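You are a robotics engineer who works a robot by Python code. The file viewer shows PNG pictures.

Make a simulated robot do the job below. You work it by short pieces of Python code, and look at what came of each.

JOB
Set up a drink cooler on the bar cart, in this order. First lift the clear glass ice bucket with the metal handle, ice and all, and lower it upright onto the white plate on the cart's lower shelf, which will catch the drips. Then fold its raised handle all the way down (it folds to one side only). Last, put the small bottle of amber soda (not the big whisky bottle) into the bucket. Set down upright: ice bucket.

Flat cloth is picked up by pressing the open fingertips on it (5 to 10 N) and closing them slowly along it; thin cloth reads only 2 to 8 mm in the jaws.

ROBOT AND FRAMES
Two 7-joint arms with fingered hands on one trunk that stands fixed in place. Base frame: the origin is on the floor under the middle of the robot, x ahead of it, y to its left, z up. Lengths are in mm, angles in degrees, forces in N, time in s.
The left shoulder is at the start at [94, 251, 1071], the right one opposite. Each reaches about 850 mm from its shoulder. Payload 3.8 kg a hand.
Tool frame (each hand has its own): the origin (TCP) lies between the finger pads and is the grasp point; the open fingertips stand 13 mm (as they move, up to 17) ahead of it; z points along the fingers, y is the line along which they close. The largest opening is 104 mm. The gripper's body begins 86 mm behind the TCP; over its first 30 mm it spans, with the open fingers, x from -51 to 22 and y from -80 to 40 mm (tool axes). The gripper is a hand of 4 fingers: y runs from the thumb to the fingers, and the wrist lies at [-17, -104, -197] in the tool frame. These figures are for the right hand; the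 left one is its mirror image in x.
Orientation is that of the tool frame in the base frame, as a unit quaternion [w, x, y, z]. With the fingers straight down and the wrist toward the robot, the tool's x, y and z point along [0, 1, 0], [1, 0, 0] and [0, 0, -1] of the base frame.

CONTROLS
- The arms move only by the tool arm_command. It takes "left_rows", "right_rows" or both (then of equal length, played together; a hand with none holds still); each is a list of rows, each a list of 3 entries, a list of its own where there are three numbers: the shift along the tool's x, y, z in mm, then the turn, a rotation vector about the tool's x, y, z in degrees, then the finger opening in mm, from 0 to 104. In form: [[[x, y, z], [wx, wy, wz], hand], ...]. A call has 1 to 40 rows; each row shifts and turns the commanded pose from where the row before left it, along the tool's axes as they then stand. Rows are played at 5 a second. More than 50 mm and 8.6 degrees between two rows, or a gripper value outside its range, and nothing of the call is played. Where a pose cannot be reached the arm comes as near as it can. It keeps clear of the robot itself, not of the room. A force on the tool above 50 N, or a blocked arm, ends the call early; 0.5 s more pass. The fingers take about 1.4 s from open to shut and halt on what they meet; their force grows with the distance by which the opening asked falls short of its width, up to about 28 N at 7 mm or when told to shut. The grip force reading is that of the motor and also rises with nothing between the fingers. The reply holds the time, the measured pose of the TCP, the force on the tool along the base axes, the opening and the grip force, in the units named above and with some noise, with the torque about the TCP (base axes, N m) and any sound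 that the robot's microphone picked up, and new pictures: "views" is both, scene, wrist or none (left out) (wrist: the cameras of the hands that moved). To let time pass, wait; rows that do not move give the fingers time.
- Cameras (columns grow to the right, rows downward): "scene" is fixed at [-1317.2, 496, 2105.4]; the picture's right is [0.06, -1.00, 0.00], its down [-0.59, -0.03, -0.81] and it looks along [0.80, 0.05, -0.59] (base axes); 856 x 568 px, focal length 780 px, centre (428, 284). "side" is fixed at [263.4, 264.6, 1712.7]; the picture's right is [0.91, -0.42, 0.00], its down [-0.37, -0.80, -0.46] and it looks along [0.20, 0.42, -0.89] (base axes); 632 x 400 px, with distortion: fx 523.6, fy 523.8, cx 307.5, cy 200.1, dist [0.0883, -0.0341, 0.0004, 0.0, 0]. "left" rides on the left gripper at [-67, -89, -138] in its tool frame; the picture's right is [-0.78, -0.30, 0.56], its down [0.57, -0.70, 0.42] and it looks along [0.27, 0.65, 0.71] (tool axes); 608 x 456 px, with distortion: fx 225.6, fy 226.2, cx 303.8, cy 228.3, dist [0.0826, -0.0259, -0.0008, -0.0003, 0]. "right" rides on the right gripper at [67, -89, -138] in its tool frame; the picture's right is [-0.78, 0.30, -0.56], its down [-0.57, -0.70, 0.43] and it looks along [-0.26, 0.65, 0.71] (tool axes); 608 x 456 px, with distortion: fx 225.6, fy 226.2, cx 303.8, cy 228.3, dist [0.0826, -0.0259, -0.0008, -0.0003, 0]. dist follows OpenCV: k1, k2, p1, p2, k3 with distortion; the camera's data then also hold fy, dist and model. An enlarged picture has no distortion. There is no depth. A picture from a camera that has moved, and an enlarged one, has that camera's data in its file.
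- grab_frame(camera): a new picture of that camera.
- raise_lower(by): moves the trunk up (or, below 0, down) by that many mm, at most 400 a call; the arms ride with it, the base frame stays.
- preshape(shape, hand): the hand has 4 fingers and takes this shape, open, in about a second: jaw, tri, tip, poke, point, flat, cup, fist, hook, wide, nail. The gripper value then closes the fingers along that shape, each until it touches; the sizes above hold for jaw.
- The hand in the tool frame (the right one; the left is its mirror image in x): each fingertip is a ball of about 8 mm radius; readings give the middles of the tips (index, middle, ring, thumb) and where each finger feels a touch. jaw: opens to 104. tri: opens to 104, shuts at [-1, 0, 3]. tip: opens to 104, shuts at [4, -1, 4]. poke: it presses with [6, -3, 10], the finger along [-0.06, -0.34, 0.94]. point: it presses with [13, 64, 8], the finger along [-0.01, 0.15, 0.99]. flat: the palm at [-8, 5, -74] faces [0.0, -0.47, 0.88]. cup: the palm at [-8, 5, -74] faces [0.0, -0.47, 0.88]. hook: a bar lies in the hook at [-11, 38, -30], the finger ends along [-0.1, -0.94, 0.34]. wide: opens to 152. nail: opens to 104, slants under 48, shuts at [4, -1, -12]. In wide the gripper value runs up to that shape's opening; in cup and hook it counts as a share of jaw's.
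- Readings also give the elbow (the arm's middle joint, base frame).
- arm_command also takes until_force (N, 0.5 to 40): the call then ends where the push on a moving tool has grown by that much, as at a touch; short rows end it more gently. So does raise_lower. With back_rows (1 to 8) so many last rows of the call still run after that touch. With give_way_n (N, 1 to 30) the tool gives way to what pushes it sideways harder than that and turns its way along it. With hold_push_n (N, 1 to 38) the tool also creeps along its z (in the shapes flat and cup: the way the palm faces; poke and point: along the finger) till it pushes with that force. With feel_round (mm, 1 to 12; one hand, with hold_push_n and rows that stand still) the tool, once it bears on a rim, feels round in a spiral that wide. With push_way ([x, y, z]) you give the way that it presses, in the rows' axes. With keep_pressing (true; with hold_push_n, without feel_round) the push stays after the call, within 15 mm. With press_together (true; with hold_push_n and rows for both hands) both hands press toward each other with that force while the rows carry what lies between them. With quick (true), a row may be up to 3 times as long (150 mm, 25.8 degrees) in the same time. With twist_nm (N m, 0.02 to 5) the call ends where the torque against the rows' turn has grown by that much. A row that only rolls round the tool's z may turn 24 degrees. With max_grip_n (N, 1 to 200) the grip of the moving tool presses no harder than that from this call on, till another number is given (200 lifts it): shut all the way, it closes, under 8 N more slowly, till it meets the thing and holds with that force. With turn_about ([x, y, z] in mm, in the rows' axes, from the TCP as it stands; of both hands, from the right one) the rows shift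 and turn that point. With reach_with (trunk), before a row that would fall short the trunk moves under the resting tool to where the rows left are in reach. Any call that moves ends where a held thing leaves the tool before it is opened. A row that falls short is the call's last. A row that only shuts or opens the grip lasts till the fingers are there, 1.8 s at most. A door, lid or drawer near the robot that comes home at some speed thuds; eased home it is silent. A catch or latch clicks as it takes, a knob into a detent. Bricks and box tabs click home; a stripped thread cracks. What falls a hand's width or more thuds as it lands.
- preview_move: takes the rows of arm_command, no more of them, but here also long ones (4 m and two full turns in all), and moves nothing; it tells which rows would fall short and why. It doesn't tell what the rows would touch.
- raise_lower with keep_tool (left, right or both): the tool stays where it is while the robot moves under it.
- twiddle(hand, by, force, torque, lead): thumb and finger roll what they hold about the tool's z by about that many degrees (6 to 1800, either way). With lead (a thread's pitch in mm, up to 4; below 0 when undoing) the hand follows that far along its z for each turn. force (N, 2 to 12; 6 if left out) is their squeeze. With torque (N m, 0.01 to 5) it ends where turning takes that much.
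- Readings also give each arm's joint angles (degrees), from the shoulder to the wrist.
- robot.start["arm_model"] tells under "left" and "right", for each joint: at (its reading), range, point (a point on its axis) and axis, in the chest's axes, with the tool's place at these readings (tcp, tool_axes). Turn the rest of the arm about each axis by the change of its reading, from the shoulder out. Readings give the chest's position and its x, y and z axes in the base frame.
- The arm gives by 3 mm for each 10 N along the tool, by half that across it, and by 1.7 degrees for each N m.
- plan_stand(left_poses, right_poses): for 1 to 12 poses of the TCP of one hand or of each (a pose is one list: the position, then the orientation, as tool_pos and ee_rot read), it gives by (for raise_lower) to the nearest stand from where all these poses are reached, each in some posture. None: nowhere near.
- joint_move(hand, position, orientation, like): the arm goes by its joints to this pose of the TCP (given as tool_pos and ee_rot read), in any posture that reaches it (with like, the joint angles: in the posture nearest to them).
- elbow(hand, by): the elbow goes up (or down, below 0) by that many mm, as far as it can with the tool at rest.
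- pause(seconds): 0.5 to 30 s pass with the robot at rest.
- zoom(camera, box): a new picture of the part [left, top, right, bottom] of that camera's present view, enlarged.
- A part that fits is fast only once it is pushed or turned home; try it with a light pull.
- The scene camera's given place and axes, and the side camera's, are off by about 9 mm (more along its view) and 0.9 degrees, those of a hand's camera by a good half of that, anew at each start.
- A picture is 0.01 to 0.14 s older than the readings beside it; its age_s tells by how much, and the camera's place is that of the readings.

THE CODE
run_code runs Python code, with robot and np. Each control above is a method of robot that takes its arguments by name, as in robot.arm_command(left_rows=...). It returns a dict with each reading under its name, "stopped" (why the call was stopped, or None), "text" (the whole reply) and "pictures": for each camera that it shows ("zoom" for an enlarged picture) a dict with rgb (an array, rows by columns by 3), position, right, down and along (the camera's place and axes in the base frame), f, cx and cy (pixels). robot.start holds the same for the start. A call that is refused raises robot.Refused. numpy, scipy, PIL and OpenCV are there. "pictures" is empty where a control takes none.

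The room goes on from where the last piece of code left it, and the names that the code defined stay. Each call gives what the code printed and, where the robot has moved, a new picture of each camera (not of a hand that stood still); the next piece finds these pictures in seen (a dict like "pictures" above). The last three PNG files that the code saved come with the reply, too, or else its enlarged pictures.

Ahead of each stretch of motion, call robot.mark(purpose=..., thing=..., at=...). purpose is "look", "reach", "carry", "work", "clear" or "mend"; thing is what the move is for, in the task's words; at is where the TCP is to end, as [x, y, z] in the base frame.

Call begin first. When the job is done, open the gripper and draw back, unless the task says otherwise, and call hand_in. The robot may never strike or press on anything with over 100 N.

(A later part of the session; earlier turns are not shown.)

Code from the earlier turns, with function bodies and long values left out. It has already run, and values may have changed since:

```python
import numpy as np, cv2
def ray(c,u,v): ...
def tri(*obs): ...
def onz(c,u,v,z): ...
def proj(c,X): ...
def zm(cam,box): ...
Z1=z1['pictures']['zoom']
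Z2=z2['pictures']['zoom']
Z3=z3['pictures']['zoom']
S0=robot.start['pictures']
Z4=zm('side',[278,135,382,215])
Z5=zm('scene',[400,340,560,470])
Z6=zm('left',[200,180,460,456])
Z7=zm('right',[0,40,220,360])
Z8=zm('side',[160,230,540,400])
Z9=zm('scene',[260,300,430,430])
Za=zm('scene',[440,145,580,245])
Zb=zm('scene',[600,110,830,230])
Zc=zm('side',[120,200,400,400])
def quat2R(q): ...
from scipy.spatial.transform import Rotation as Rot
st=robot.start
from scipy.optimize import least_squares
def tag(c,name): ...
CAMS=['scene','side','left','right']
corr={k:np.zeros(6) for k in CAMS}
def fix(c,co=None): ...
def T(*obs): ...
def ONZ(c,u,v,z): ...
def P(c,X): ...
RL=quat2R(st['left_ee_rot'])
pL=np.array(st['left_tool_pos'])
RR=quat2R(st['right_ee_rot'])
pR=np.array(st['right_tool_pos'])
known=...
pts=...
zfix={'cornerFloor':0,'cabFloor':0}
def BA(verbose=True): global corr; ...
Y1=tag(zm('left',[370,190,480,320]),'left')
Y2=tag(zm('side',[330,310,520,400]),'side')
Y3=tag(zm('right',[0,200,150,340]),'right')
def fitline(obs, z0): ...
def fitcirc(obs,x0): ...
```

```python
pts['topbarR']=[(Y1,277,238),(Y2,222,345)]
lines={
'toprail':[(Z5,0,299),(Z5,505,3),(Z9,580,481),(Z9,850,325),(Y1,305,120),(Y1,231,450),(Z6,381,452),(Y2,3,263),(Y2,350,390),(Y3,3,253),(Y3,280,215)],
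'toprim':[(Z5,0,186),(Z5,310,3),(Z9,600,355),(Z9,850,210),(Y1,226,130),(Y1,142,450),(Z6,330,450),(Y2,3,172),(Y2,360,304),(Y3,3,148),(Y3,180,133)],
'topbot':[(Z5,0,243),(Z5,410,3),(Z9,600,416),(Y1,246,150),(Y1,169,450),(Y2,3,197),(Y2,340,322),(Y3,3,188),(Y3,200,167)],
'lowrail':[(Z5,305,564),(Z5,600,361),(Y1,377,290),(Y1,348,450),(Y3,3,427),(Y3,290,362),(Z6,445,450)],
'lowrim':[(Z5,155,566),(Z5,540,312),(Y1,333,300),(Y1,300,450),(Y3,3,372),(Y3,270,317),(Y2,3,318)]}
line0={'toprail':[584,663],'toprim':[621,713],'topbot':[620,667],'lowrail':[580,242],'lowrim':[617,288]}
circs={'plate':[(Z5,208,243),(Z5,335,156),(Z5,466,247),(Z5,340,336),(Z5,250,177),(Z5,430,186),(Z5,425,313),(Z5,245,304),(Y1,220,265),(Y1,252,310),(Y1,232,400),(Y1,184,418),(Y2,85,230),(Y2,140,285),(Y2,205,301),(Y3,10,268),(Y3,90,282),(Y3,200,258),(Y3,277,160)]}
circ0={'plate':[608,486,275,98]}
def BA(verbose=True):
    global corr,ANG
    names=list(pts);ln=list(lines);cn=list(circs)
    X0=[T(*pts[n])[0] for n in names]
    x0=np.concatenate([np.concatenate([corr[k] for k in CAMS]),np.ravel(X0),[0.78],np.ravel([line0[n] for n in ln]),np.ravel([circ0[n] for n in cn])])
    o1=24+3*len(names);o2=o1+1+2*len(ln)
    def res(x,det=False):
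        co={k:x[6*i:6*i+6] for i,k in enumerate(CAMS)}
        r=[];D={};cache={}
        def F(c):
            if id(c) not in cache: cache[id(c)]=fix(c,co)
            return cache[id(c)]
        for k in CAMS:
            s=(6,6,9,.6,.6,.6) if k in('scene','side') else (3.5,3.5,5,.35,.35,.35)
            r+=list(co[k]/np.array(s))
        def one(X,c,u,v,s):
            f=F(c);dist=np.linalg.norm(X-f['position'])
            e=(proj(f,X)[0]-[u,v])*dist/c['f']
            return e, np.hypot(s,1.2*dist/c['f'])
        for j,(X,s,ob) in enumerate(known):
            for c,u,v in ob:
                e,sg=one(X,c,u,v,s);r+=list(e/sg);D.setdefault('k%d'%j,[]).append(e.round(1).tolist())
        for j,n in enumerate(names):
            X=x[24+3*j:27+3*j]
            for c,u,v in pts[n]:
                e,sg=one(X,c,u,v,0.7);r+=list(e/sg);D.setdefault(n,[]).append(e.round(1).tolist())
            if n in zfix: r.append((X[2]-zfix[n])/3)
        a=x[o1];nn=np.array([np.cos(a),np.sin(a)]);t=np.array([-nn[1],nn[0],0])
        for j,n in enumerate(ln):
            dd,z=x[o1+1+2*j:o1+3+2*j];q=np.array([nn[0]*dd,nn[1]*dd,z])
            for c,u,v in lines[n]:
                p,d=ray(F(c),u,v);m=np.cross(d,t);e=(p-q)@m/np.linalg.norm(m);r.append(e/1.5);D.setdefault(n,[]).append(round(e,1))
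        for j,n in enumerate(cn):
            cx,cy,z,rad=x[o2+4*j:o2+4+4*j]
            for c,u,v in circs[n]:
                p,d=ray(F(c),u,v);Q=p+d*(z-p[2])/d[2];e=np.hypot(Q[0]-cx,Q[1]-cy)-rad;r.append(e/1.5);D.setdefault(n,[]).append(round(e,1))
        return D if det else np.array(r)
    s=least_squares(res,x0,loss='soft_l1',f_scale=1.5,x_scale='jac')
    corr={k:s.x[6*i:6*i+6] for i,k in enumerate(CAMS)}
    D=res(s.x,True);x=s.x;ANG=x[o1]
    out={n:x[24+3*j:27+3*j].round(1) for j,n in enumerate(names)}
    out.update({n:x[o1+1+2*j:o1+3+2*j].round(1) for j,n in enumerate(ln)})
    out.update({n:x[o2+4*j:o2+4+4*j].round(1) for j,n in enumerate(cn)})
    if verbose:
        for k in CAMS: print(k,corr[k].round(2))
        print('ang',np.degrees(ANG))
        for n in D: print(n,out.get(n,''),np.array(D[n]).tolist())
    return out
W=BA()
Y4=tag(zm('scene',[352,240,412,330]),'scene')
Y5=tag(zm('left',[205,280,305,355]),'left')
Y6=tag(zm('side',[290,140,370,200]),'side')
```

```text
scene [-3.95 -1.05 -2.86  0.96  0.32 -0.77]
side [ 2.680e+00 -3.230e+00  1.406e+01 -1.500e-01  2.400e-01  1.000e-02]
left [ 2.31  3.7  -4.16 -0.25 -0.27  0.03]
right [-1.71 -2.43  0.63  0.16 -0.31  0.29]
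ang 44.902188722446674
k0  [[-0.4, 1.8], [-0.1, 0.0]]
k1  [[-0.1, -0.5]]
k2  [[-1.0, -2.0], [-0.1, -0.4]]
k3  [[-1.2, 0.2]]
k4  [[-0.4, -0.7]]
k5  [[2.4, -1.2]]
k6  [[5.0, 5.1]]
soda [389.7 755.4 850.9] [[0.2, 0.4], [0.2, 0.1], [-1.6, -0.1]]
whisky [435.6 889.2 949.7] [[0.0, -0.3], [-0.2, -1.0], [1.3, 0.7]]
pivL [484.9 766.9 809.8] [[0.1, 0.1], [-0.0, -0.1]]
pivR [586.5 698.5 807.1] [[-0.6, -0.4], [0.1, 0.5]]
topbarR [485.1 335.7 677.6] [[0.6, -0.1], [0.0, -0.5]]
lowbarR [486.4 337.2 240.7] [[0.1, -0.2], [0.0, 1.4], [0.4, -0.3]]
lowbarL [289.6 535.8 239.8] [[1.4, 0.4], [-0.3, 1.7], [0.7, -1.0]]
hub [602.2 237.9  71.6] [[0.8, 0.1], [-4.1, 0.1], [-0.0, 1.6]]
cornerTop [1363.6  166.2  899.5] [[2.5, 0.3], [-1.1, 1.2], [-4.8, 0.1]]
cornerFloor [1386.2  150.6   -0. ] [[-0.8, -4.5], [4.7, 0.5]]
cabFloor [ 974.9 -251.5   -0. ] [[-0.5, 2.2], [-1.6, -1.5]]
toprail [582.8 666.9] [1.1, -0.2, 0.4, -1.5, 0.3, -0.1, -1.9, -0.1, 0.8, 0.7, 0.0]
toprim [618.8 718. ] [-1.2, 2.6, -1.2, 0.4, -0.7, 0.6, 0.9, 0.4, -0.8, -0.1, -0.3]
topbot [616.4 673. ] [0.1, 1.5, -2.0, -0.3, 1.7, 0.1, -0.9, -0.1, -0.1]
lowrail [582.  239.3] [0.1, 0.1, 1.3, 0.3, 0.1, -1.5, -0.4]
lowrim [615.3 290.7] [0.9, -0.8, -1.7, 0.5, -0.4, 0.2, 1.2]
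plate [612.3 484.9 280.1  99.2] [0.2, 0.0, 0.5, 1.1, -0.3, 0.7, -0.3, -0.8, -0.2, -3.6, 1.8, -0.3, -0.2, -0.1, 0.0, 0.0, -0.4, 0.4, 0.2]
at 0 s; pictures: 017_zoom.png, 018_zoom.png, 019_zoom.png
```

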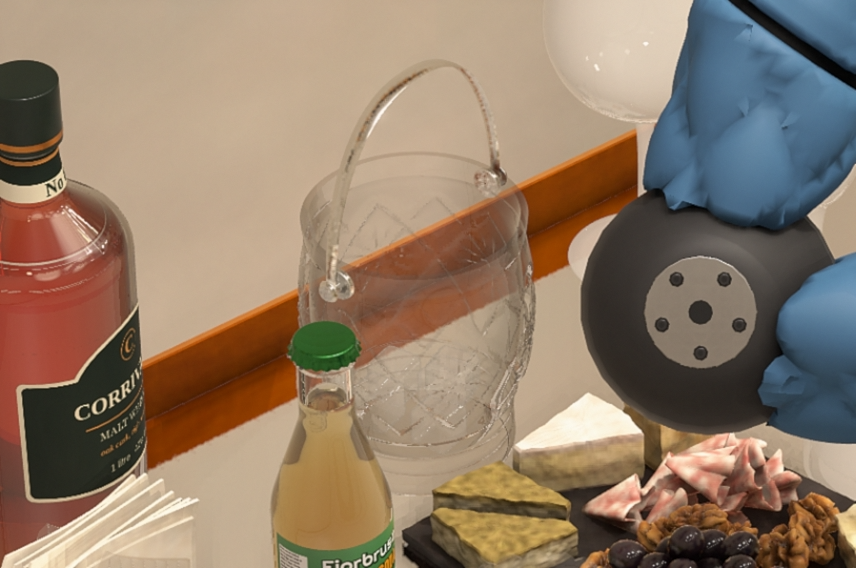

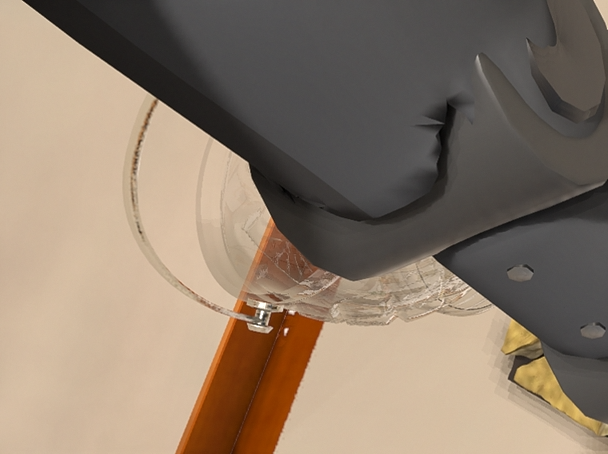

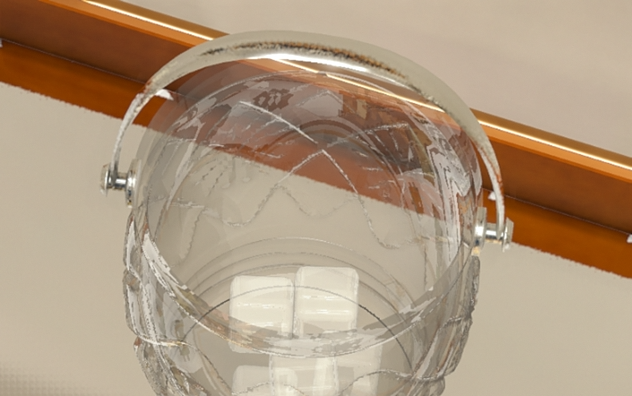

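```python
pts['pivL']=[(Y4,328,289),(Y6,104,179),(Y5,260,329)]
pts['pivR']=[(Y4,498,177),(Y6,509,235)]
circs['rim']=[(Y4,301,216),(Y4,340,170),(Y4,410,152),(Y4,470,159),(Y4,528,205),(Y4,500,250),(Y4,420,272),(Y6,300,358),(Y6,200,322),(Y6,420,305),(Y6,136,200),(Y6,477,215),(Y5,196,200),(Y5,208,145),(Y5,215,270)]
circ0['rim']=[535,733,822,55]
W=BA(False)
for k in ('pivL','pivR','rim','soda','plate','toprail'): print(k,W[k])
a=W['pivR']-W['pivL'];print('axis',np.degrees(np.arctan2(a[1],a[0])),np.linalg.norm(a))
# handle: intersect rays with plane through the pivot axis tilted by th
mid=(W['pivL']+W['pivR'])/2;ax=a/np.linalg.norm(a);ax[2]=0;nb=np.cross([0,0,1],ax)
H={'scene':[(Y4,333,260),(Y4,343,180),(Y4,365,122),(Y4,400,82),(Y4,440,64),(Y4,470,80),(Y4,490,120)],
'side':[(Y6,122,135),(Y6,160,78),(Y6,230,48),(Y6,310,47),(Y6,390,68),(Y6,460,115),(Y6,493,175)],
'left':[(Y5,149,108),(Y5,132,170),(Y5,140,235),(Y5,175,283),(Y5,225,311)]}
for th in (-8,-4,0,4,8):
    up=np.array([0,0,1.])*np.cos(np.radians(th))+nb*np.sin(np.radians(th));nn=np.cross(ax,up)
    print(th)
    for k,ob in H.items():
        o=[]
        for c,u,v in ob:
            p,d=ray(fix(c),u,v);Q=p+d*((mid-p)@nn)/(d@nn);o.append((round((Q-mid)@ax),round((Q-mid)@up)))
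        print('  ',k,o)
print('nb',nb,'mid',mid)
Y7=tag(zm('scene',[345,285,390,365]),'scene')
Y8=tag(zm('side',[225,165,295,245]),'side')
Y9=tag(zm('left',[225,340,325,415]),'left')
```

```text
pivL [483.9 766.7 809.9]
pivR [586.8 699.8 806.1]
rim [533.1 731.4 820.8  50.8]
soda [389.2 755.1 851.8]
plate [612.3 484.8 281.1  99.1]
toprail [583.2 666.7]
axis -33.02973862653268 122.7943809789357
-8
   scene [(-60, 19), (-58, 65), (-46, 91), (-23, 101), (6, 95), (31, 72), (50, 38)]
   side [(-55, 38), (-43, 81), (-23, 106), (-1, 112), (21, 105), (41, 80), (53, 42)]
   left [(9, 97), (-14, 96), (-35, 83), (-49, 57), (-56, 25)]
-4
   scene [(-58, 17), (-53, 59), (-38, 83), (-14, 93), (14, 87), (37, 66), (54, 35)]
   side [(-55, 33), (-44, 70), (-24, 92), (-2, 98), (20, 92), (41, 70), (53, 36)]
   left [(9, 91), (-13, 90), (-35, 77), (-49, 53), (-57, 23)]
0
   scene [(-57, 16), (-48, 55), (-32, 77), (-7, 86), (22, 81), (43, 61), (57, 32)]
   side [(-56, 29), (-44, 62), (-25, 82), (-2, 87), (20, 82), (41, 62), (53, 32)]
   left [(10, 86), (-13, 85), (-35, 73), (-49, 50), (-57, 22)]
4
   scene [(-56, 15), (-44, 51), (-26, 72), (0, 80), (28, 76), (48, 57), (59, 30)]
   side [(-56, 26), (-45, 56), (-25, 74), (-3, 79), (20, 74), (42, 56), (54, 29)]
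   left [(10, 82), (-13, 81), (-35, 69), (-50, 48), (-57, 21)]
8
   scene [(-55, 14), (-40, 48), (-21, 68), (6, 76), (34, 72), (52, 54), (62, 28)]
   side [(-56, 24), (-45, 52), (-26, 68), (-3, 73), (20, 68), (42, 51), (54, 26)]
   left [(10, 78), (-13, 78), (-35, 66), (-50, 45), (-57, 20)]
nb [ 0.5448132   0.83798623 -0.        ] mid [535.35 733.25 808.  ]
at 0 s; pictures: 020_zoom.png, 021_zoom.png, 022_zoom.png
```

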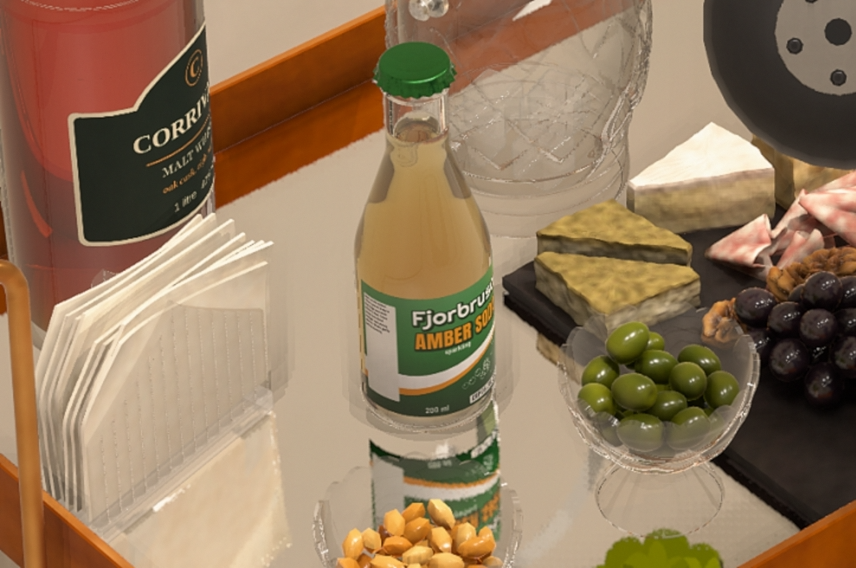

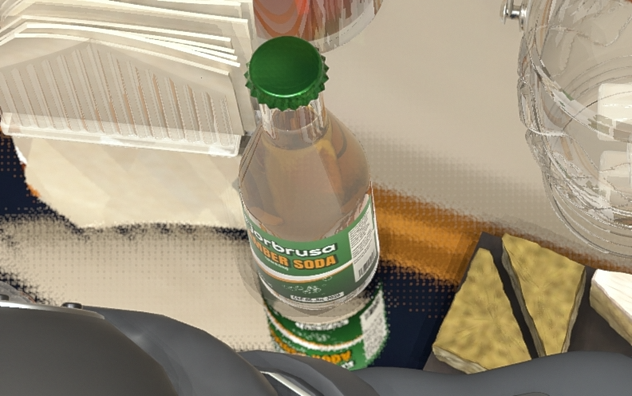

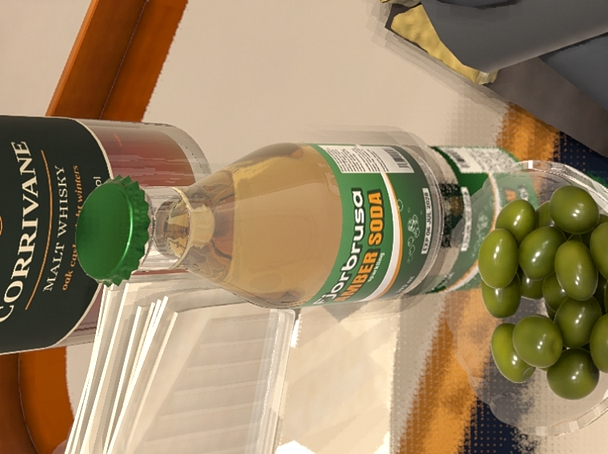

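```python
nC=np.array([np.cos(ANG),np.sin(ANG),0]);tC=np.array([-np.sin(ANG),np.cos(ANG),0]);UP=np.array([0,0,1.])
def NT(X): X=np.array(X,float);return np.stack([X@nC,X@tC,X[...,2]],-1).round(0)
def B(n,t,z): return n*nC+t*tC+z*UP
pts['soda']=[(Y7,414,61),(Y8,286,66),(Y9,106,229)]
W=BA(False)
nC=np.array([np.cos(ANG),np.sin(ANG),0]);tC=np.array([-np.sin(ANG),np.cos(ANG),0])
print('soda',W['soda'],NT(W['soda']))
for c,w in ((Y7,137),(Y8,134),(Y9,165)):
    d=np.linalg.norm(np.array([390,755,765])-fix(c)['position']);print('body dia',w*d/c['f'])
for c,w in ((Y7,82),(Y8,82),(Y9,110)):
    d=np.linalg.norm(np.array([390,755,845])-fix(c)['position']);print('cap dia',w*d/c['f'])
for c,w in ((Y7,62),(Y8,63),(Y9,83)):
    d=np.linalg.norm(np.array([390,755,825])-fix(c)['position']);print('neck dia',w*d/c['f'])
x,y=W['soda'][:2]
for z in (850,830,810,790,770,700,690,680): print(z,P(Y7,[x,y,z]).round(0),P(Y7,[x-25,y-4,z]).round(0),P(Y9,[x,y,z]).round(0))
print('flute1 foot',NT(ONZ(Z8,408,153,684)),'flute2 foot',NT(ONZ(Z8,479,174,684)),'wine1 foot',NT(ONZ(Z8,417,72,684)),'wine2',NT(ONZ(Z8,495,88,684)))
print('tumbler1',NT(ONZ(Z8,366,196,770)),'tumbler2',NT(ONZ(Z8,448,208,770)))
for z in (850,880,900,920): print(z,'flute1 top',NT(ONZ(Z8,443,72,z)),'wine1 top',NT(ONZ(S0['side'],430,160,z)))
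print('olives',NT(T((Y7,660,370),(Y9,545,290))[0]),'diffuser',NT(ONZ(Z1,391,377,260)))
print('leg FR',NT(T((Z5,624,287),(Y1,340,232))[0]), 'grapes',NT(T((Z2,620,440),(Z6,342,272))[0]),'walnut',NT(T((Z2,747,388),(Y1,66,380))[0]))
print('plate',NT(W['plate'][:3]),'bucket',NT(W['rim'][:3]))
AM=st['arm_model']
def FK(q,chest,h='left'):
    m=AM[h];Rc=np.eye(3);tc=np.zeros(3);J=[]
    for i in range(7):
        p=Rc@np.array(m['point'][i])+tc;a=Rc@np.array(m['axis'][i]);a/=np.linalg.norm(a);J.append((p,a))
        Ri=Rot.from_rotvec(a*np.radians(q[i]-m['at'][i])).as_matrix()
        Rc=Ri@Rc;tc=Ri@(tc-p)+p
    cp,CR=chest
    pos=cp+CR@(Rc@np.array(m['tcp'])+tc);R=CR@Rc@np.array(m['tool_axes']).T
    return pos,R,[cp+CR@p for p,a in J]
def chest_of(r): return np.array(r['chest position']),np.array(r['chest axes']).T
print(FK(st['left_joint angles'],chest_of(st)))
def Rpitch(az,ph):
    a=np.radians(az);p=np.radians(ph);f=np.array([np.cos(a),np.sin(a),0])
    z=f*np.cos(p)-UP*np.sin(p);y=f*np.sin(p)+UP*np.cos(p);return np.stack([np.cross(y,z),y,z],1)
def Q(R):
    q=Rot.from_matrix(R).as_quat();return [float(q[3]),float(q[0]),float(q[1]),float(q[2])]
def pose(p,R): return [float(a) for a in p]+Q(R)
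for ps in ([pose([536,736,889],Rpitch(57,25))],[pose([612,485,475],Rpitch(35,25))],[pose([612,485,475],Rpitch(35,25)),pose([680,532,390],Rpitch(35,35))]):
    print(robot.plan_stand(left_poses=ps)['text'])
```

```text
soda [389.2 755.3 852. ] [809. 260. 852.]
body dia 54.095296415319616
body dia 54.83101506477221
body dia 75.33922164147307
cap dia 31.665961621362076
cap dia 31.3411264605374
cap dia 45.68062509601797
neck dia 24.075196052666506
neck dia 24.50065731567237
neck dia 35.29742504906673
850 [[414.  66.]] [[416. 105.]] [[109. 229.]]
830 [[416. 108.]] [[418. 147.]] [[152. 227.]]
810 [[417. 149.]] [[419. 188.]] [[192. 225.]]
790 [[419. 190.]] [[421. 229.]] [[230. 223.]]
770 [[420. 230.]] [[423. 270.]] [[266. 222.]]
700 [[426. 369.]] [[428. 409.]] [[378. 217.]]
690 [[427. 388.]] [[429. 429.]] [[393. 216.]]
680 [[428. 407.]] [[430. 448.]] [[407. 215.]]
flute1 foot [833. -51. 684.] flute2 foot [ 836. -139.  684.] wine1 foot [946. -32. 684.] wine2 [ 958. -132.  684.]
tumbler1 [730. -16. 770.] tumbler2 [ 748. -105.  770.]
850 flute1 top [864. -53. 850.] wine1 top [963. -38. 850.]
880 flute1 top [847. -51. 880.] wine1 top [943. -37. 880.]
900 flute1 top [836. -50. 900.] wine1 top [929. -36. 900.]
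920 flute1 top [824. -48. 920.] wine1 top [916. -35. 920.]
olives [698. 230. 752.] diffuser [840. 168. 260.]
leg FR [ 630. -261.  233.] grapes [674. 128. 726.] walnut [675.  33. 730.]
plate [776. -89. 281.] bucket [894. 142. 821.]
(array([ 350.57229572,  421.33349909, 1112.75117912]), array([[-3.19513818e-04,  9.99961999e-01,  2.98845061e-03],
       [ 1.00000204e+00,  3.42890067e-04, -7.51623207e-04],
       [-8.56632271e-04,  2.98941462e-03, -9.99963981e-01]]), [array([  93.6234 ,  182.2025 , 1071.11127]), array([  93.61584028,  251.20265   , 1071.10574732]), array([  94.66451763,  347.79263837, 1065.69028506]), array([ 112.46591313,  574.3227981 , 1078.21834529]), array([ 161.23032715,  547.6647356 , 1160.96912963]), array([ 245.56763761,  438.31813146, 1308.95404737]), array([ 278.7782714 ,  438.23943036, 1265.13229345])])
by: 0.0
by: -200.0
by: -200.0
at 0 s; pictures: scene, side
```

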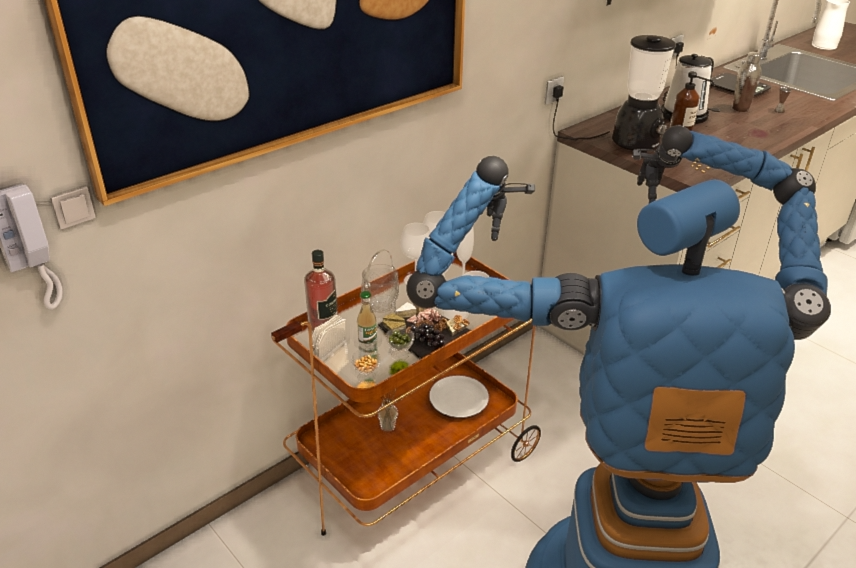

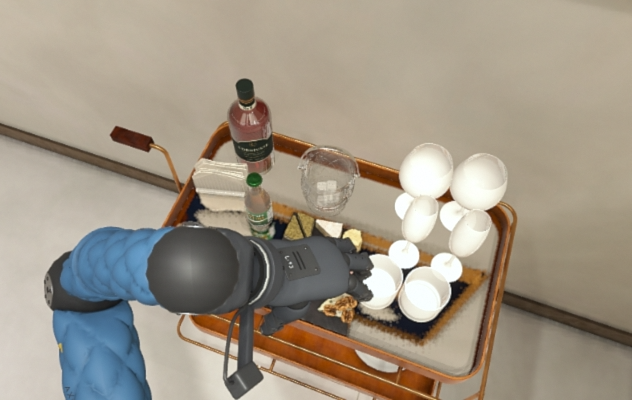

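```python
from scipy.spatial.transform import Slerp
from scipy.interpolate import PchipInterpolator, CubicSpline
cur=dict(st)
cmd={'p':np.array(st['left_tool_pos'],float),'R':quat2R(st['left_ee_rot']),'g':104.}
def rows_from(poses,p0=None,R0=None):
    p=cmd['p'] if p0 is None else p0;R=cmd['R'] if R0 is None else R0;rows=[]
    for p1,R1,g in poses:
        p1=np.array(p1,float)
        rows.append([(R.T@(p1-p)).round(3).tolist(),np.degrees(Rot.from_matrix(R.T@R1).as_rotvec()).round(3).tolist(),float(g)])
        p,R=p1,R1
    return rows
def path(keys,step=35,dang=7,p0=None,R0=None,g0=None,ease=True):
    ks=[(cmd['p'] if p0 is None else p0,cmd['R'] if R0 is None else R0,cmd['g'] if g0 is None else g0)]+[(np.array(p,float),R,g) for p,R,g in keys]
    s=[0]
    for a,b in zip(ks,ks[1:]):
        s.append(s[-1]+max(np.linalg.norm(b[0]-a[0])/step,np.degrees(Rot.from_matrix(a[1].T@b[1]).magnitude())/dang,0.3))
    s=np.array(s);pi=PchipInterpolator(s,np.array([k[0] for k in ks]));gi=PchipInterpolator(s,[k[2] for k in ks])
    sl=Slerp(s,Rot.from_matrix([k[1] for k in ks]))
    N=int(np.ceil(s[-1]))+(2 if ease else 0)
    w=np.ones(N)
    if ease and N>=4: w[0]=w[-1]=.3;w[1]=w[-2]=.7
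    u=np.clip(np.cumsum(w)/w.sum()*s[-1],0,s[-1])
    return [(pi(a),sl(a).as_matrix(),float(gi(a))) for a in u]
HT=np.array([535.5,734.5,889.])
f57=np.array([np.cos(np.radians(57)),np.sin(np.radians(57)),0])
Rg=Rpitch(57,22)
pre=HT-90*f57+[0,0,25]
ps=path([(pre,Rg,60),(HT,Rg,60)])
r=robot.preview_move(left_rows=rows_from(ps));print(len(ps),r['text'],{k:v for k,v in r.items() if k not in('text','pictures')})
def IK(p,R,q0,chest,wq=None,elb=None):
    rng=np.array(AM['left']['range'])
    def res(q):
        pp,RR_,J=FK(q,chest)
        r=list(pp-p)+list(200*Rot.from_matrix(R.T@RR_).as_rotvec())+list(0.01*(q-q0))
        if elb is not None: r+=list(0.02*(J[3]-elb))
        return r
    s=least_squares(res,np.clip(q0,rng[:,0]+.1,rng[:,1]-.1),bounds=(rng[:,0],rng[:,1]))
    return s.x,np.linalg.norm(s.fun[:6])
q=np.array(st['left_joint angles']);ch=chest_of(st)
for p,R,g in ps[::2]+[ps[-1]]:
    q,e=IK(p,R,q,ch);J=FK(q,ch)[2];print(p.round(0),q.round(0),round(e,1),'elb',J[3].round(0),'wr',J[5].round(0))
qg=q
```

```text
18 left hand would fall short: row 6, 7, 8, 9, 10, 11, 12, 13, 14 (row 6: joint 4 at its end (1 is at the shoulder); short by 24.0 mm and 7.0 degrees; another posture of the arm reaches the last pose; with reach_with the robot looks for a place from which the rows are in reach)
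left fingertips at the last pose, as now bent (base frame): [[560.0, 748.0, 945.0], [541.0, 761.0, 945.0], [519.0, 771.0, 947.0], [524.0, 716.0, 835.0]] {'stopped': None, 'left hand would fall short': 'row 6, 7, 8, 9, 10, 11, 12, 13, 14 (row 6: joint 4 at its end (1 is at the shoulder); short by 24.0 mm and 7.0 degrees; another posture of the arm reaches the last pose; with reach_with the robot looks for a place from which the rows are in reach)', 'left fingertips at the last pose, as now bent (base frame)': [[560.0, 748.0, 945.0], [541.0, 761.0, 945.0], [519.0, 771.0, 947.0], [524.0, 716.0, 835.0]]}
[ 355.  426. 1104.] [  22.   85.   47.  127.   97. -110.   35.] 0.0 elb [ 115.  574. 1066.] wr [ 245.  438. 1298.]
[ 364.  447. 1072.] [  20.   73.   52.  136.   82. -113.   34.] 0.0 elb [ 122.  567. 1005.] wr [ 229.  431. 1249.]
[ 380.  477. 1037.] [  14.   60.   54.  144.   61. -110.   27.] 1.8 elb [116. 543. 934.] wr [ 223.  429. 1188.]
[ 399.  511. 1005.] [  17.   44.   49.  144.   38. -104.   12.] 16.2 elb [134. 490. 856.] wr [ 237.  445. 1133.]
[421. 549. 976.] [  6.  32.  46. 144.  17. -80.  12.] 9.3 elb [ 88. 439. 807.] wr [ 251.  443. 1058.]
[445. 590. 950.] [  6.  19.  40. 137.  -3. -57.  14.] 0.0 elb [ 86. 375. 772.] wr [279. 447. 989.]
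[471. 633. 927.] [ 14.   8.  41. 123. -20. -33.  17.] 0.0 elb [130. 314. 756.] wr [322. 467. 926.]
[499. 679. 906.] [ 26.   3.  48. 107. -29. -14.  17.] 0.0 elb [192. 289. 765.] wr [365. 503. 883.]
[530. 726. 891.] [ 32.   8.  50.  93. -30.  -7.  18.] 0.0 elb [224. 320. 783.] wr [395. 550. 868.]
[536. 734. 889.] [ 34.   9.  51.  90. -31.  -6.  17.] 0.0 elb [230. 325. 787.] wr [401. 558. 866.]
at 0 s; pictures: scene, side
```

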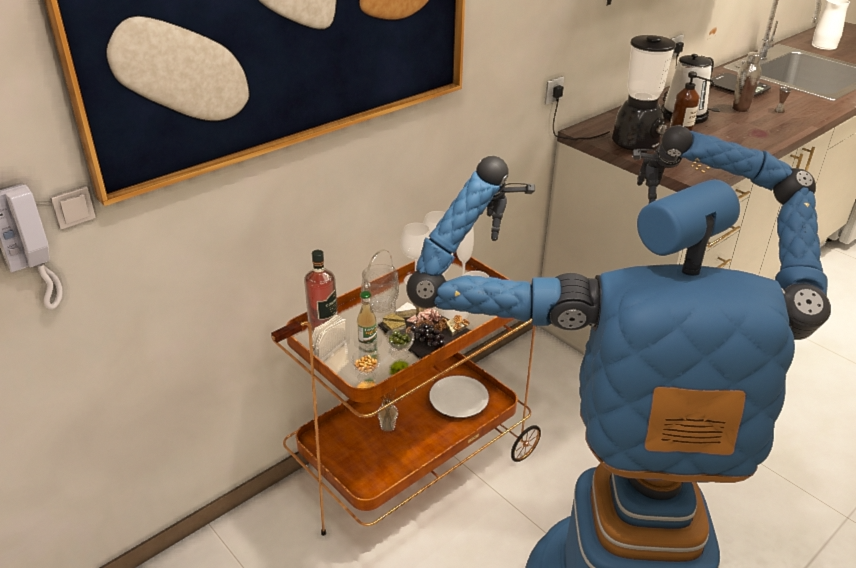

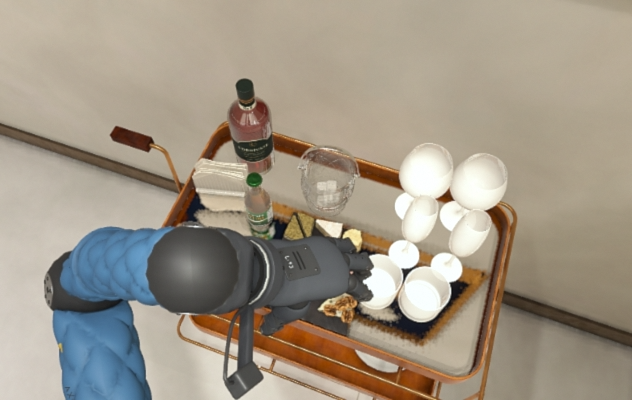

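```python
for j4 in (2,20,60,100,120,130,140,144):
    q=np.array(st['left_joint angles']);q[3]=j4;J=FK(q,ch)[2];print(j4,np.linalg.norm(J[5]-J[1]).round(0),end='; ')
print()
import time
t0=time.time()
def ps_by(p,R):
    return robot.plan_stand(left_poses=[pose(p,R)])['by']
for x in (850,900,950,1000,1050,1100,1150,1200):
    print(x,ps_by([x,251,900],Rpitch(0,30)),end='; ')
print(time.time()-t0)
for z in (400,350,300,250,200,150,100,50,0):
    print(z,ps_by([300,300,z],Rpitch(0,110)),end='; ')
print(time.time()-t0)
```

```text
2 621.0; 20 621.0; 60 567.0; 100 444.0; 120 362.0; 130 317.0; 140 269.0; 144 249.0; 
850 -100.0; 900 -200.0; 950 -200.0; 1000 None; 1050 None; 1100 None; 1150 None; 1200 None; 0.5955367088317871
400 0.0; 350 -100.0; 300 -100.0; 250 -200.0; 200 -200.0; 150 -200.0; 100 -200.0; 50 None; 0 None; 1.2515344619750977
at 0 s; pictures: scene, side
```

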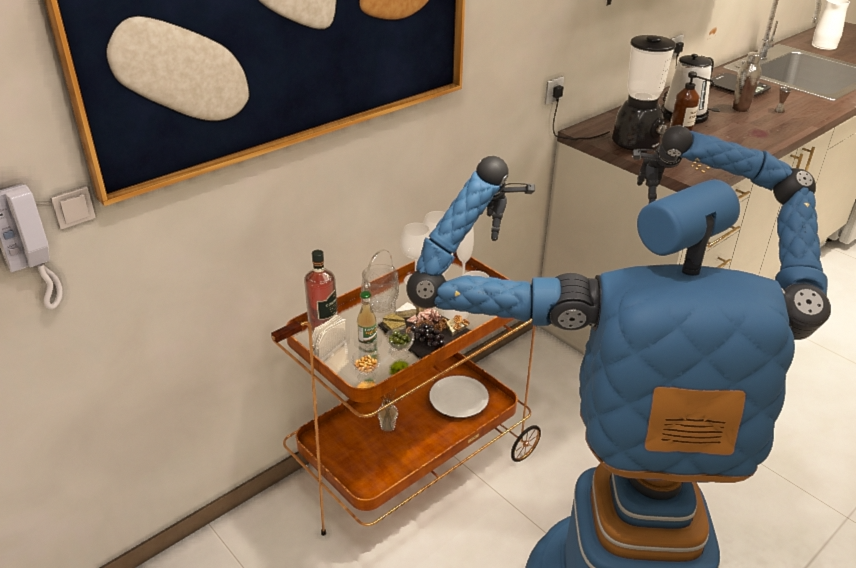

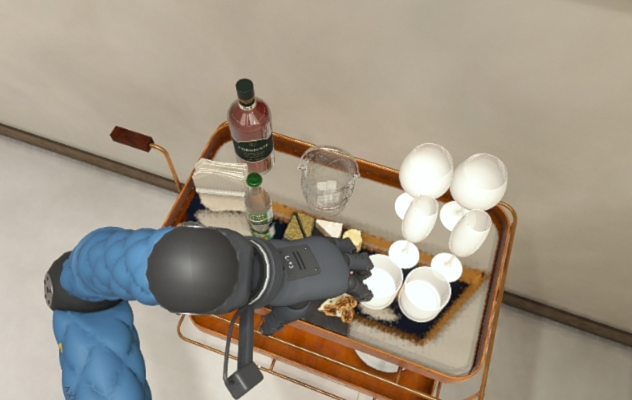

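```python
WL=np.array([17,-104,-197.])
def bound(el,target,c0):
    R=Rpitch(0,el+28);d=np.array([np.cos(np.radians(el)),0,-np.sin(np.radians(el))])
    lo,hi=450,850
    for i in range(7):
        m=(lo+hi)/2;w=c0+m*d;b=ps_by(w-R@WL,R)
        if b is not None and b>=target and b<=0: lo=m
        else: hi=m
    return c0+lo*d
for tg,c0 in ((0,[94,251,1071]),(-100,[120,251,970]),(-200,[150,251,870])):
    pp=np.array([bound(el,tg,np.array(c0,float)) for el in (10,35,60,85)])
    s=least_squares(lambda x:np.hypot(pp[:,0]-x[0],pp[:,2]-x[1])-x[2],[100,1000,600])
    print(tg,pp[:,[0,2]].round(0).tolist(),s.x.round(0),s.fun.round(1))
```

```text
0 [[586.0, 984.0], [504.0, 784.0], [344.0, 638.0], [138.0, 573.0]] [  94. 1071.  500.] [-0. -0. -0. -0.]
-100 [[628.0, 880.0], [542.0, 674.0], [375.0, 529.0], [159.0, 522.0]] [234. 903. 391.] [ 2.9 -7.8  8.  -3.1]
-200 [[766.0, 761.0], [657.0, 515.0], [455.0, 342.0], [190.0, 412.0]] [373. 741. 385.] [  8.5 -22.   22.2  -8.7]
at 0 s; pictures: scene, side
```

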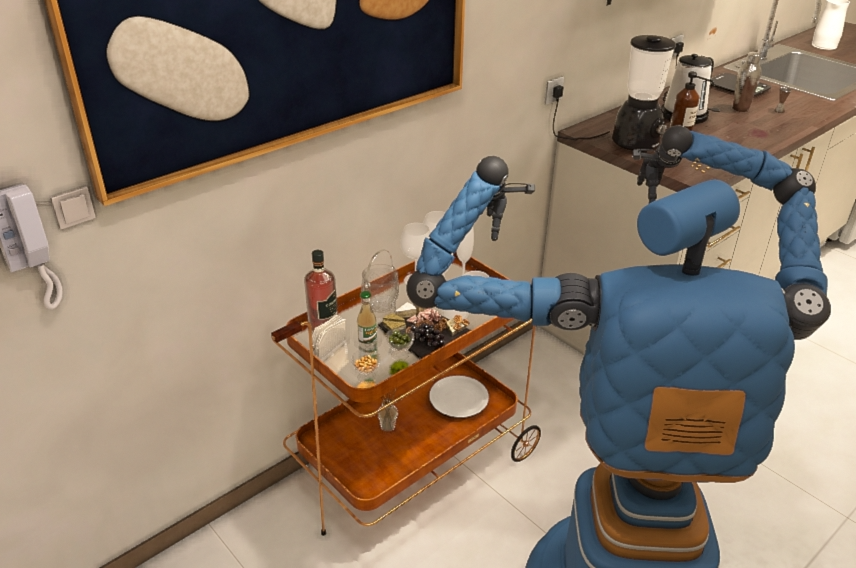

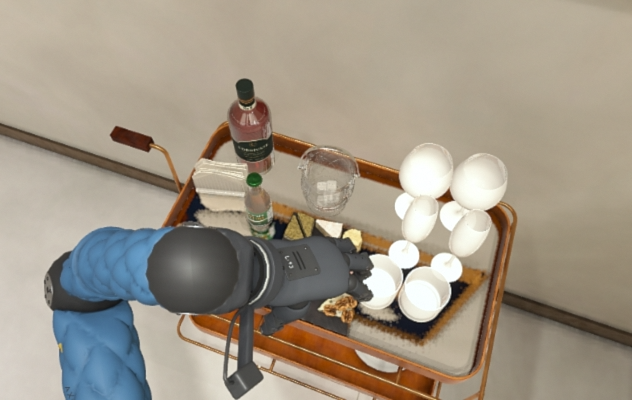

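```python
def chest_at(d):
    th=np.radians(max(0,11.56-0.065*d));c,s=np.cos(th),np.sin(th)
    return np.array([389*s,2.1,1074+d]),np.array([[c,0,s],[0,1,0],[-s,0,c]])
def sim(ps,q,chs,every=1,pr=True):
    for i,(p,R,g) in enumerate(ps):
        q,e=IK(p,R,q,chs);J=FK(q,chs)[2]
        if pr and (i%every==0 or i==len(ps)-1): print(i,NT(p),q.round(0),round(e,1),'elb',NT(J[3]),'wr',NT(J[5]),'d',round(np.linalg.norm(J[5]-J[1])))
    return q
Rg=Rpitch(57,12)
pre=HT-75*f57+[0,0,12]
Rm=Rot.from_matrix(cmd['R']);Rm=Slerp([0,1],Rot.from_matrix([cmd['R'],Rg]))(0.5).as_matrix()
pm=np.array([300,500,1085.])-Rm@WL
print(pm,NT(pm))
ps=path([(pm,Rm,75),(pre,Rg,46)],step=35,dang=6.5)
r=robot.preview_move(left_rows=rows_from(ps));print(len(ps),r['text'])
qg=sim(ps,np.array(st['left_joint angles']),ch)
```

```text
[480.40438871 596.77583614 995.54222184] [762.  83. 996.]
17 every row is in reach
left fingertips at the last pose, as now bent (base frame): [[514.0, 677.0, 961.0], [495.0, 690.0, 961.0], [473.0, 700.0, 962.0], [489.0, 661.0, 845.0]]
0 [ 560.   51. 1105.] [  22.   85.   47.  125.   97. -109.   33.] 0.0 elb [ 487.  326. 1068.] wr [ 491.  137. 1299.] d 338
1 [ 586.   53. 1094.] [  21.   81.   47.  126.   89. -108.   30.] 0.0 elb [ 488.  322. 1045.] wr [ 502.  140. 1282.] d 335
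2 [ 622.   57. 1078.] [  18.   75.   47.  127.   78. -106.   26.] 0.0 elb [ 487.  317. 1013.] wr [ 517.  143. 1255.] d 331
3 [ 656.   60. 1062.] [  16.   70.   48.  128.   67. -102.   22.] 0.0 elb [482. 313. 984.] wr [ 531.  145. 1226.] d 328
4 [ 687.   64. 1046.] [ 13.  65.  47. 128.  58. -96.  19.] 0.0 elb [473. 310. 956.] wr [ 543.  145. 1196.] d 326
5 [ 714.   68. 1031.] [ 10.  60.  47. 128.  48. -90.  17.] 0.0 elb [461. 306. 930.] wr [ 553.  145. 1165.] d 325
6 [ 737.   74. 1017.] [  8.  56.  45. 128.  40. -83.  16.] 0.0 elb [447. 301. 905.] wr [ 560.  144. 1133.] d 324
7 [ 755.   80. 1003.] [  6.  50.  44. 128.  31. -75.  16.] 0.0 elb [431. 295. 881.] wr [ 565.  143. 1101.] d 324
8 [768.  87. 989.] [  5.  45.  43. 128.  22. -68.  16.] 0.0 elb [412. 285. 856.] wr [ 566.  142. 1068.] d 324
9 [779.  94. 975.] [  4.  39.  41. 127.  13. -60.  16.] 0.0 elb [393. 271. 832.] wr [ 569.  139. 1034.] d 328
10 [790. 101. 962.] [  5.  33.  40. 125.   4. -51.  17.] 0.0 elb [374. 250. 809.] wr [ 573.  136. 1001.] d 338
11 [800. 108. 949.] [  7.  26.  39. 122.  -5. -42.  18.] 0.0 elb [357. 222. 789.] wr [579. 131. 967.] d 351
12 [809. 114. 936.] [ 10.  19.  40. 118. -13. -32.  19.] 0.0 elb [342. 185. 772.] wr [586. 125. 934.] d 369
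13 [816. 119. 924.] [ 15.  11.  42. 114. -21. -21.  18.] 0.0 elb [331. 139. 761.] wr [594. 117. 902.] d 389
14 [821. 123. 912.] [ 21.   3.  47. 108. -26.  -8.  16.] 0.0 elb [326.  87. 759.] wr [602. 108. 870.] d 411
15 [824. 125. 904.] [ 26.  -1.  52. 104. -28.   2.  14.] 0.0 elb [326.  52. 764.] wr [609. 101. 849.] d 428
16 [824. 126. 901.] [ 28.  -3.  54. 102. -28.   6.  13.] 0.0 elb [328.  39. 767.] wr [612.  98. 840.] d 435
at 0 s; pictures: scene, side
```

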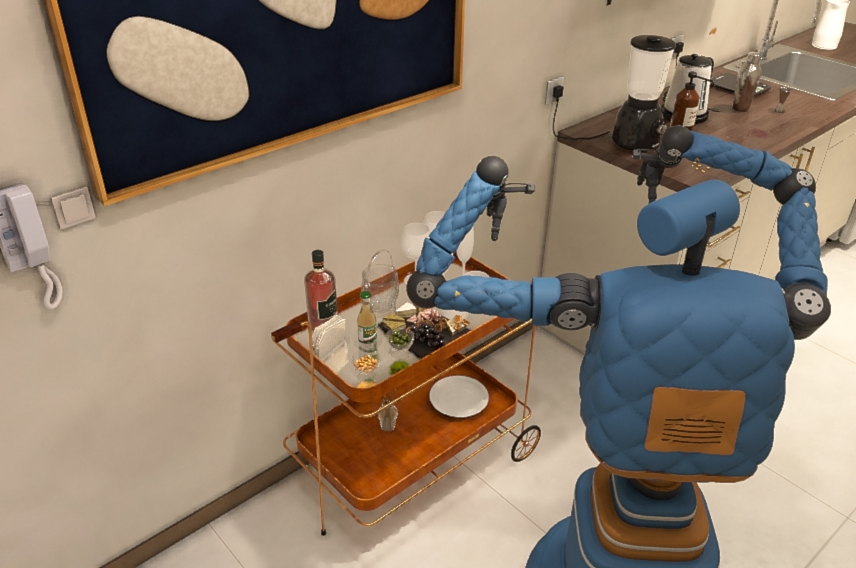

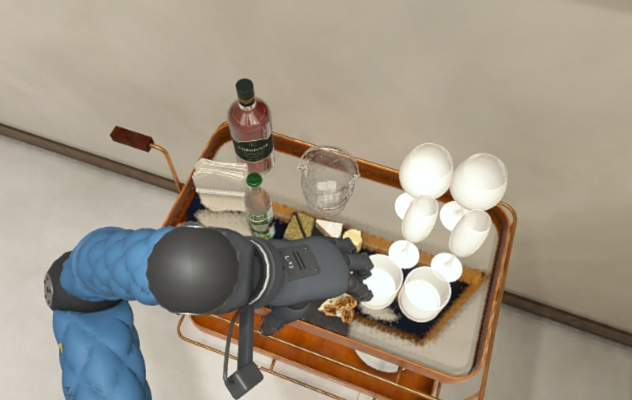

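```python
LOG=[]
def show(r):
    global cur
    cur=r;LOG.append(r)
    R=quat2R(r['left_ee_rot']);z=R[:,2]
    print('t',r['time_s'],'stopped',r['stopped'],'pos',r['left_tool_pos'],NT(r['left_tool_pos']),'az %.1f pitch %.1f'%(np.degrees(np.arctan2(z[1],z[0])),-np.degrees(np.arcsin(z[2]))),'err',(np.array(r['left_tool_pos'])-cmd['p']).round(1))
    print(' F',r['left_contact_force'],'M',r['left_moment'],'open',r['left_opening'],'grip',r['left_gripper_force'],'tips',r['left_fingertips'])
    print(' q',r['left_joint angles'],'elbow',NT(r['left_elbow']),'chest',r['chest position'],r['trunk travel left (down, up)'])
    base=set(st.keys())
    for k,v in r.items():
        if k not in base: print(' ',k,':',v)
def go(ps,**kw):
    r=robot.arm_command(left_rows=rows_from(ps),**kw)
    if r['stopped'] is None:
        cmd['p'],cmd['R'],cmd['g']=np.array(ps[-1][0],float),ps[-1][1],ps[-1][2]
    else:
        cmd['p'],cmd['R']=np.array(r['left_tool_pos'],float),quat2R(r['left_ee_rot'])
    show(r);return r
robot.mark(purpose='reach',thing='ice bucket (by its metal handle)',at=HT.tolist())
r=robot.preshape(shape='tri',hand='left');show(r)
r=go(ps)
```

```text
t 0.9 stopped None pos [353.2, 422.3, 1110.1] [ 548.   50. 1110.] az -135.0 pitch 89.9 err [-0.1 -0.1 -0.1]
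 F [-0.5, 1.5, -0.1] M [0.03, 0.0, -0.01] open 103.7 grip 0.1 tips [[-12.0, 58.6, 2.2], [11.4, 59.7, 4.0], [29.7, -8.1, -49.2], [0.2, -60.1, 0.4]]
 q [22.8, 86.7, 47.4, 125.2, 100.5, -109.4, 35.0] elbow [ 484.  328. 1081.] chest [77.9, 2.0, 1074.0] [-225.0, 531.0]
t 5.6 stopped None pos [495.0, 670.7, 903.1] [824. 125. 903.] az 56.8 pitch 12.1 err [ 0.3 -0.9  2.1]
 F [0.2, -0.1, 0.2] M [-0.01, -0.01, 0.01] open 44.6 grip 0.1 tips [[-10.5, 31.4, 4.3], [11.2, 31.0, 3.7], [30.7, -6.3, -53.2], [0.2, -31.6, 3.2]]
 q [27.8, -2.9, 53.9, 103.8, -31.8, 4.5, 16.6] elbow [327.  40. 765.] chest [77.1, 1.2, 1075.6] [-225.0, 531.0]
  left joints allow a turn about the tool's z of : [100.0, -210.0]
at 6 s; pictures: scene, left, side
```

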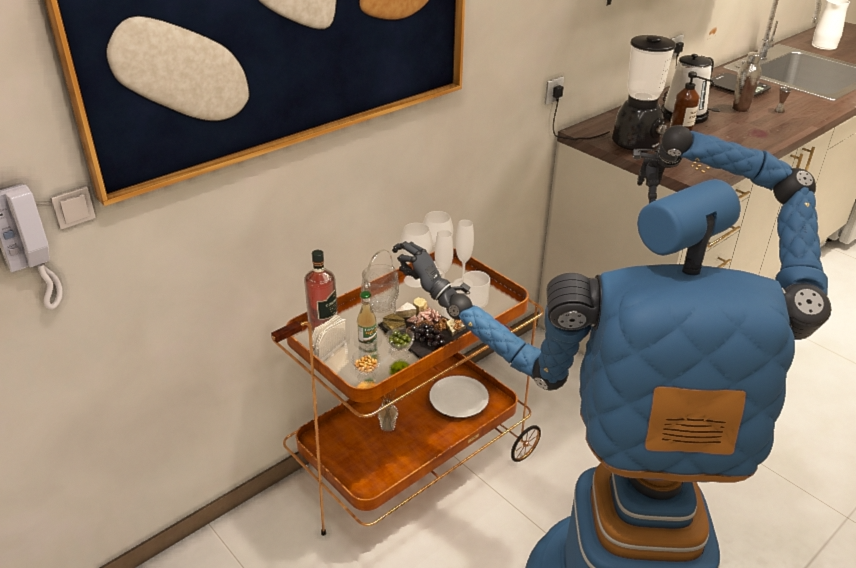

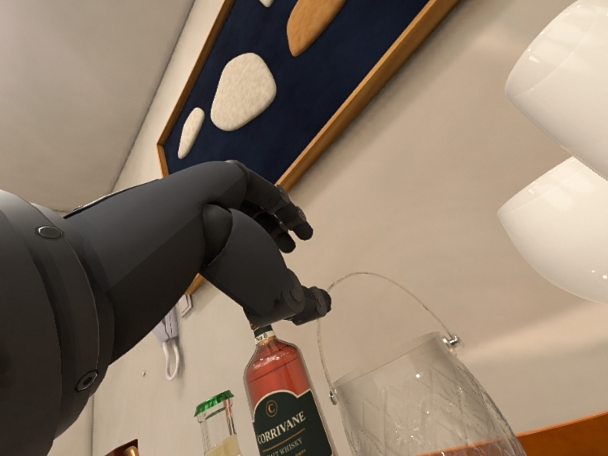

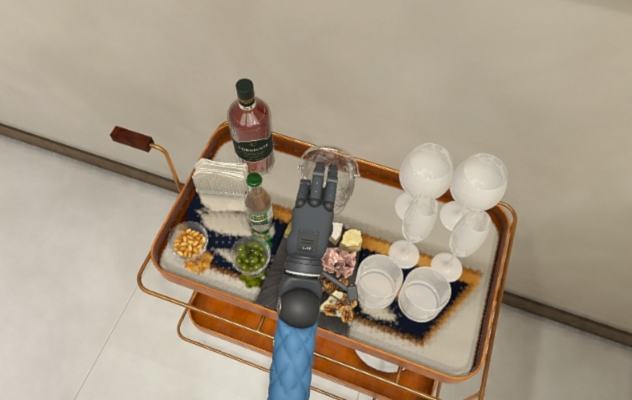

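```python
S1={k:tag(v,k) for k,v in seen.items()};r1=cur
A1=tag(zm('left',[270,200,490,420]),'left')
A2=tag(zm('side',[270,140,380,210]),'side')
A3=tag(zm('scene',[355,230,485,325]),'scene')
R1=quat2R(r1['left_ee_rot']);p1=np.array(r1['left_tool_pos'])
tips=[p1+R1@np.array(t) for t in r1['left_fingertips']]
for n,c in (('A1',A1),('A2',A2),('A3',A3)):
    print(n,'tips',P(c,tips).round(0).tolist(),'wrist',P(c,p1+R1@WL).round(0),'piv',P(c,[W['pivL'],W['pivR']]).round(0).tolist(),'HT',P(c,HT).round(0))
print(P(S1['side'],p1+R1@WL),P(S1['left'],[W['soda'],W['whisky']]))
```

```text
A1 tips [[147.0, 70.0], [107.0, 99.0], [-31.0, 160.0], [176.0, 223.0]] wrist [[1969. -514.]] piv [[202.0, 421.0], [478.0, 308.0]] HT [[231. 188.]]
A2 tips [[363.0, 151.0], [291.0, 145.0], [198.0, 358.0], [315.0, 285.0]] wrist [[166. 945.]] piv [[163.0, 154.0], [510.0, 202.0]] HT [[345.  48.]]
A3 tips [[302.0, 97.0], [274.0, 118.0], [357.0, 228.0], [313.0, 227.0]] wrist [[659. 457.]] piv [[106.0, 334.0], [266.0, 227.0]] HT [[181. 140.]]
[[298.4083843  307.44137719]] [[210.54255156 405.17959348]
 [254.55847833 308.23364212]]
at 6 s; pictures: 137_zoom.png, 138_zoom.png, 139_zoom.png
```

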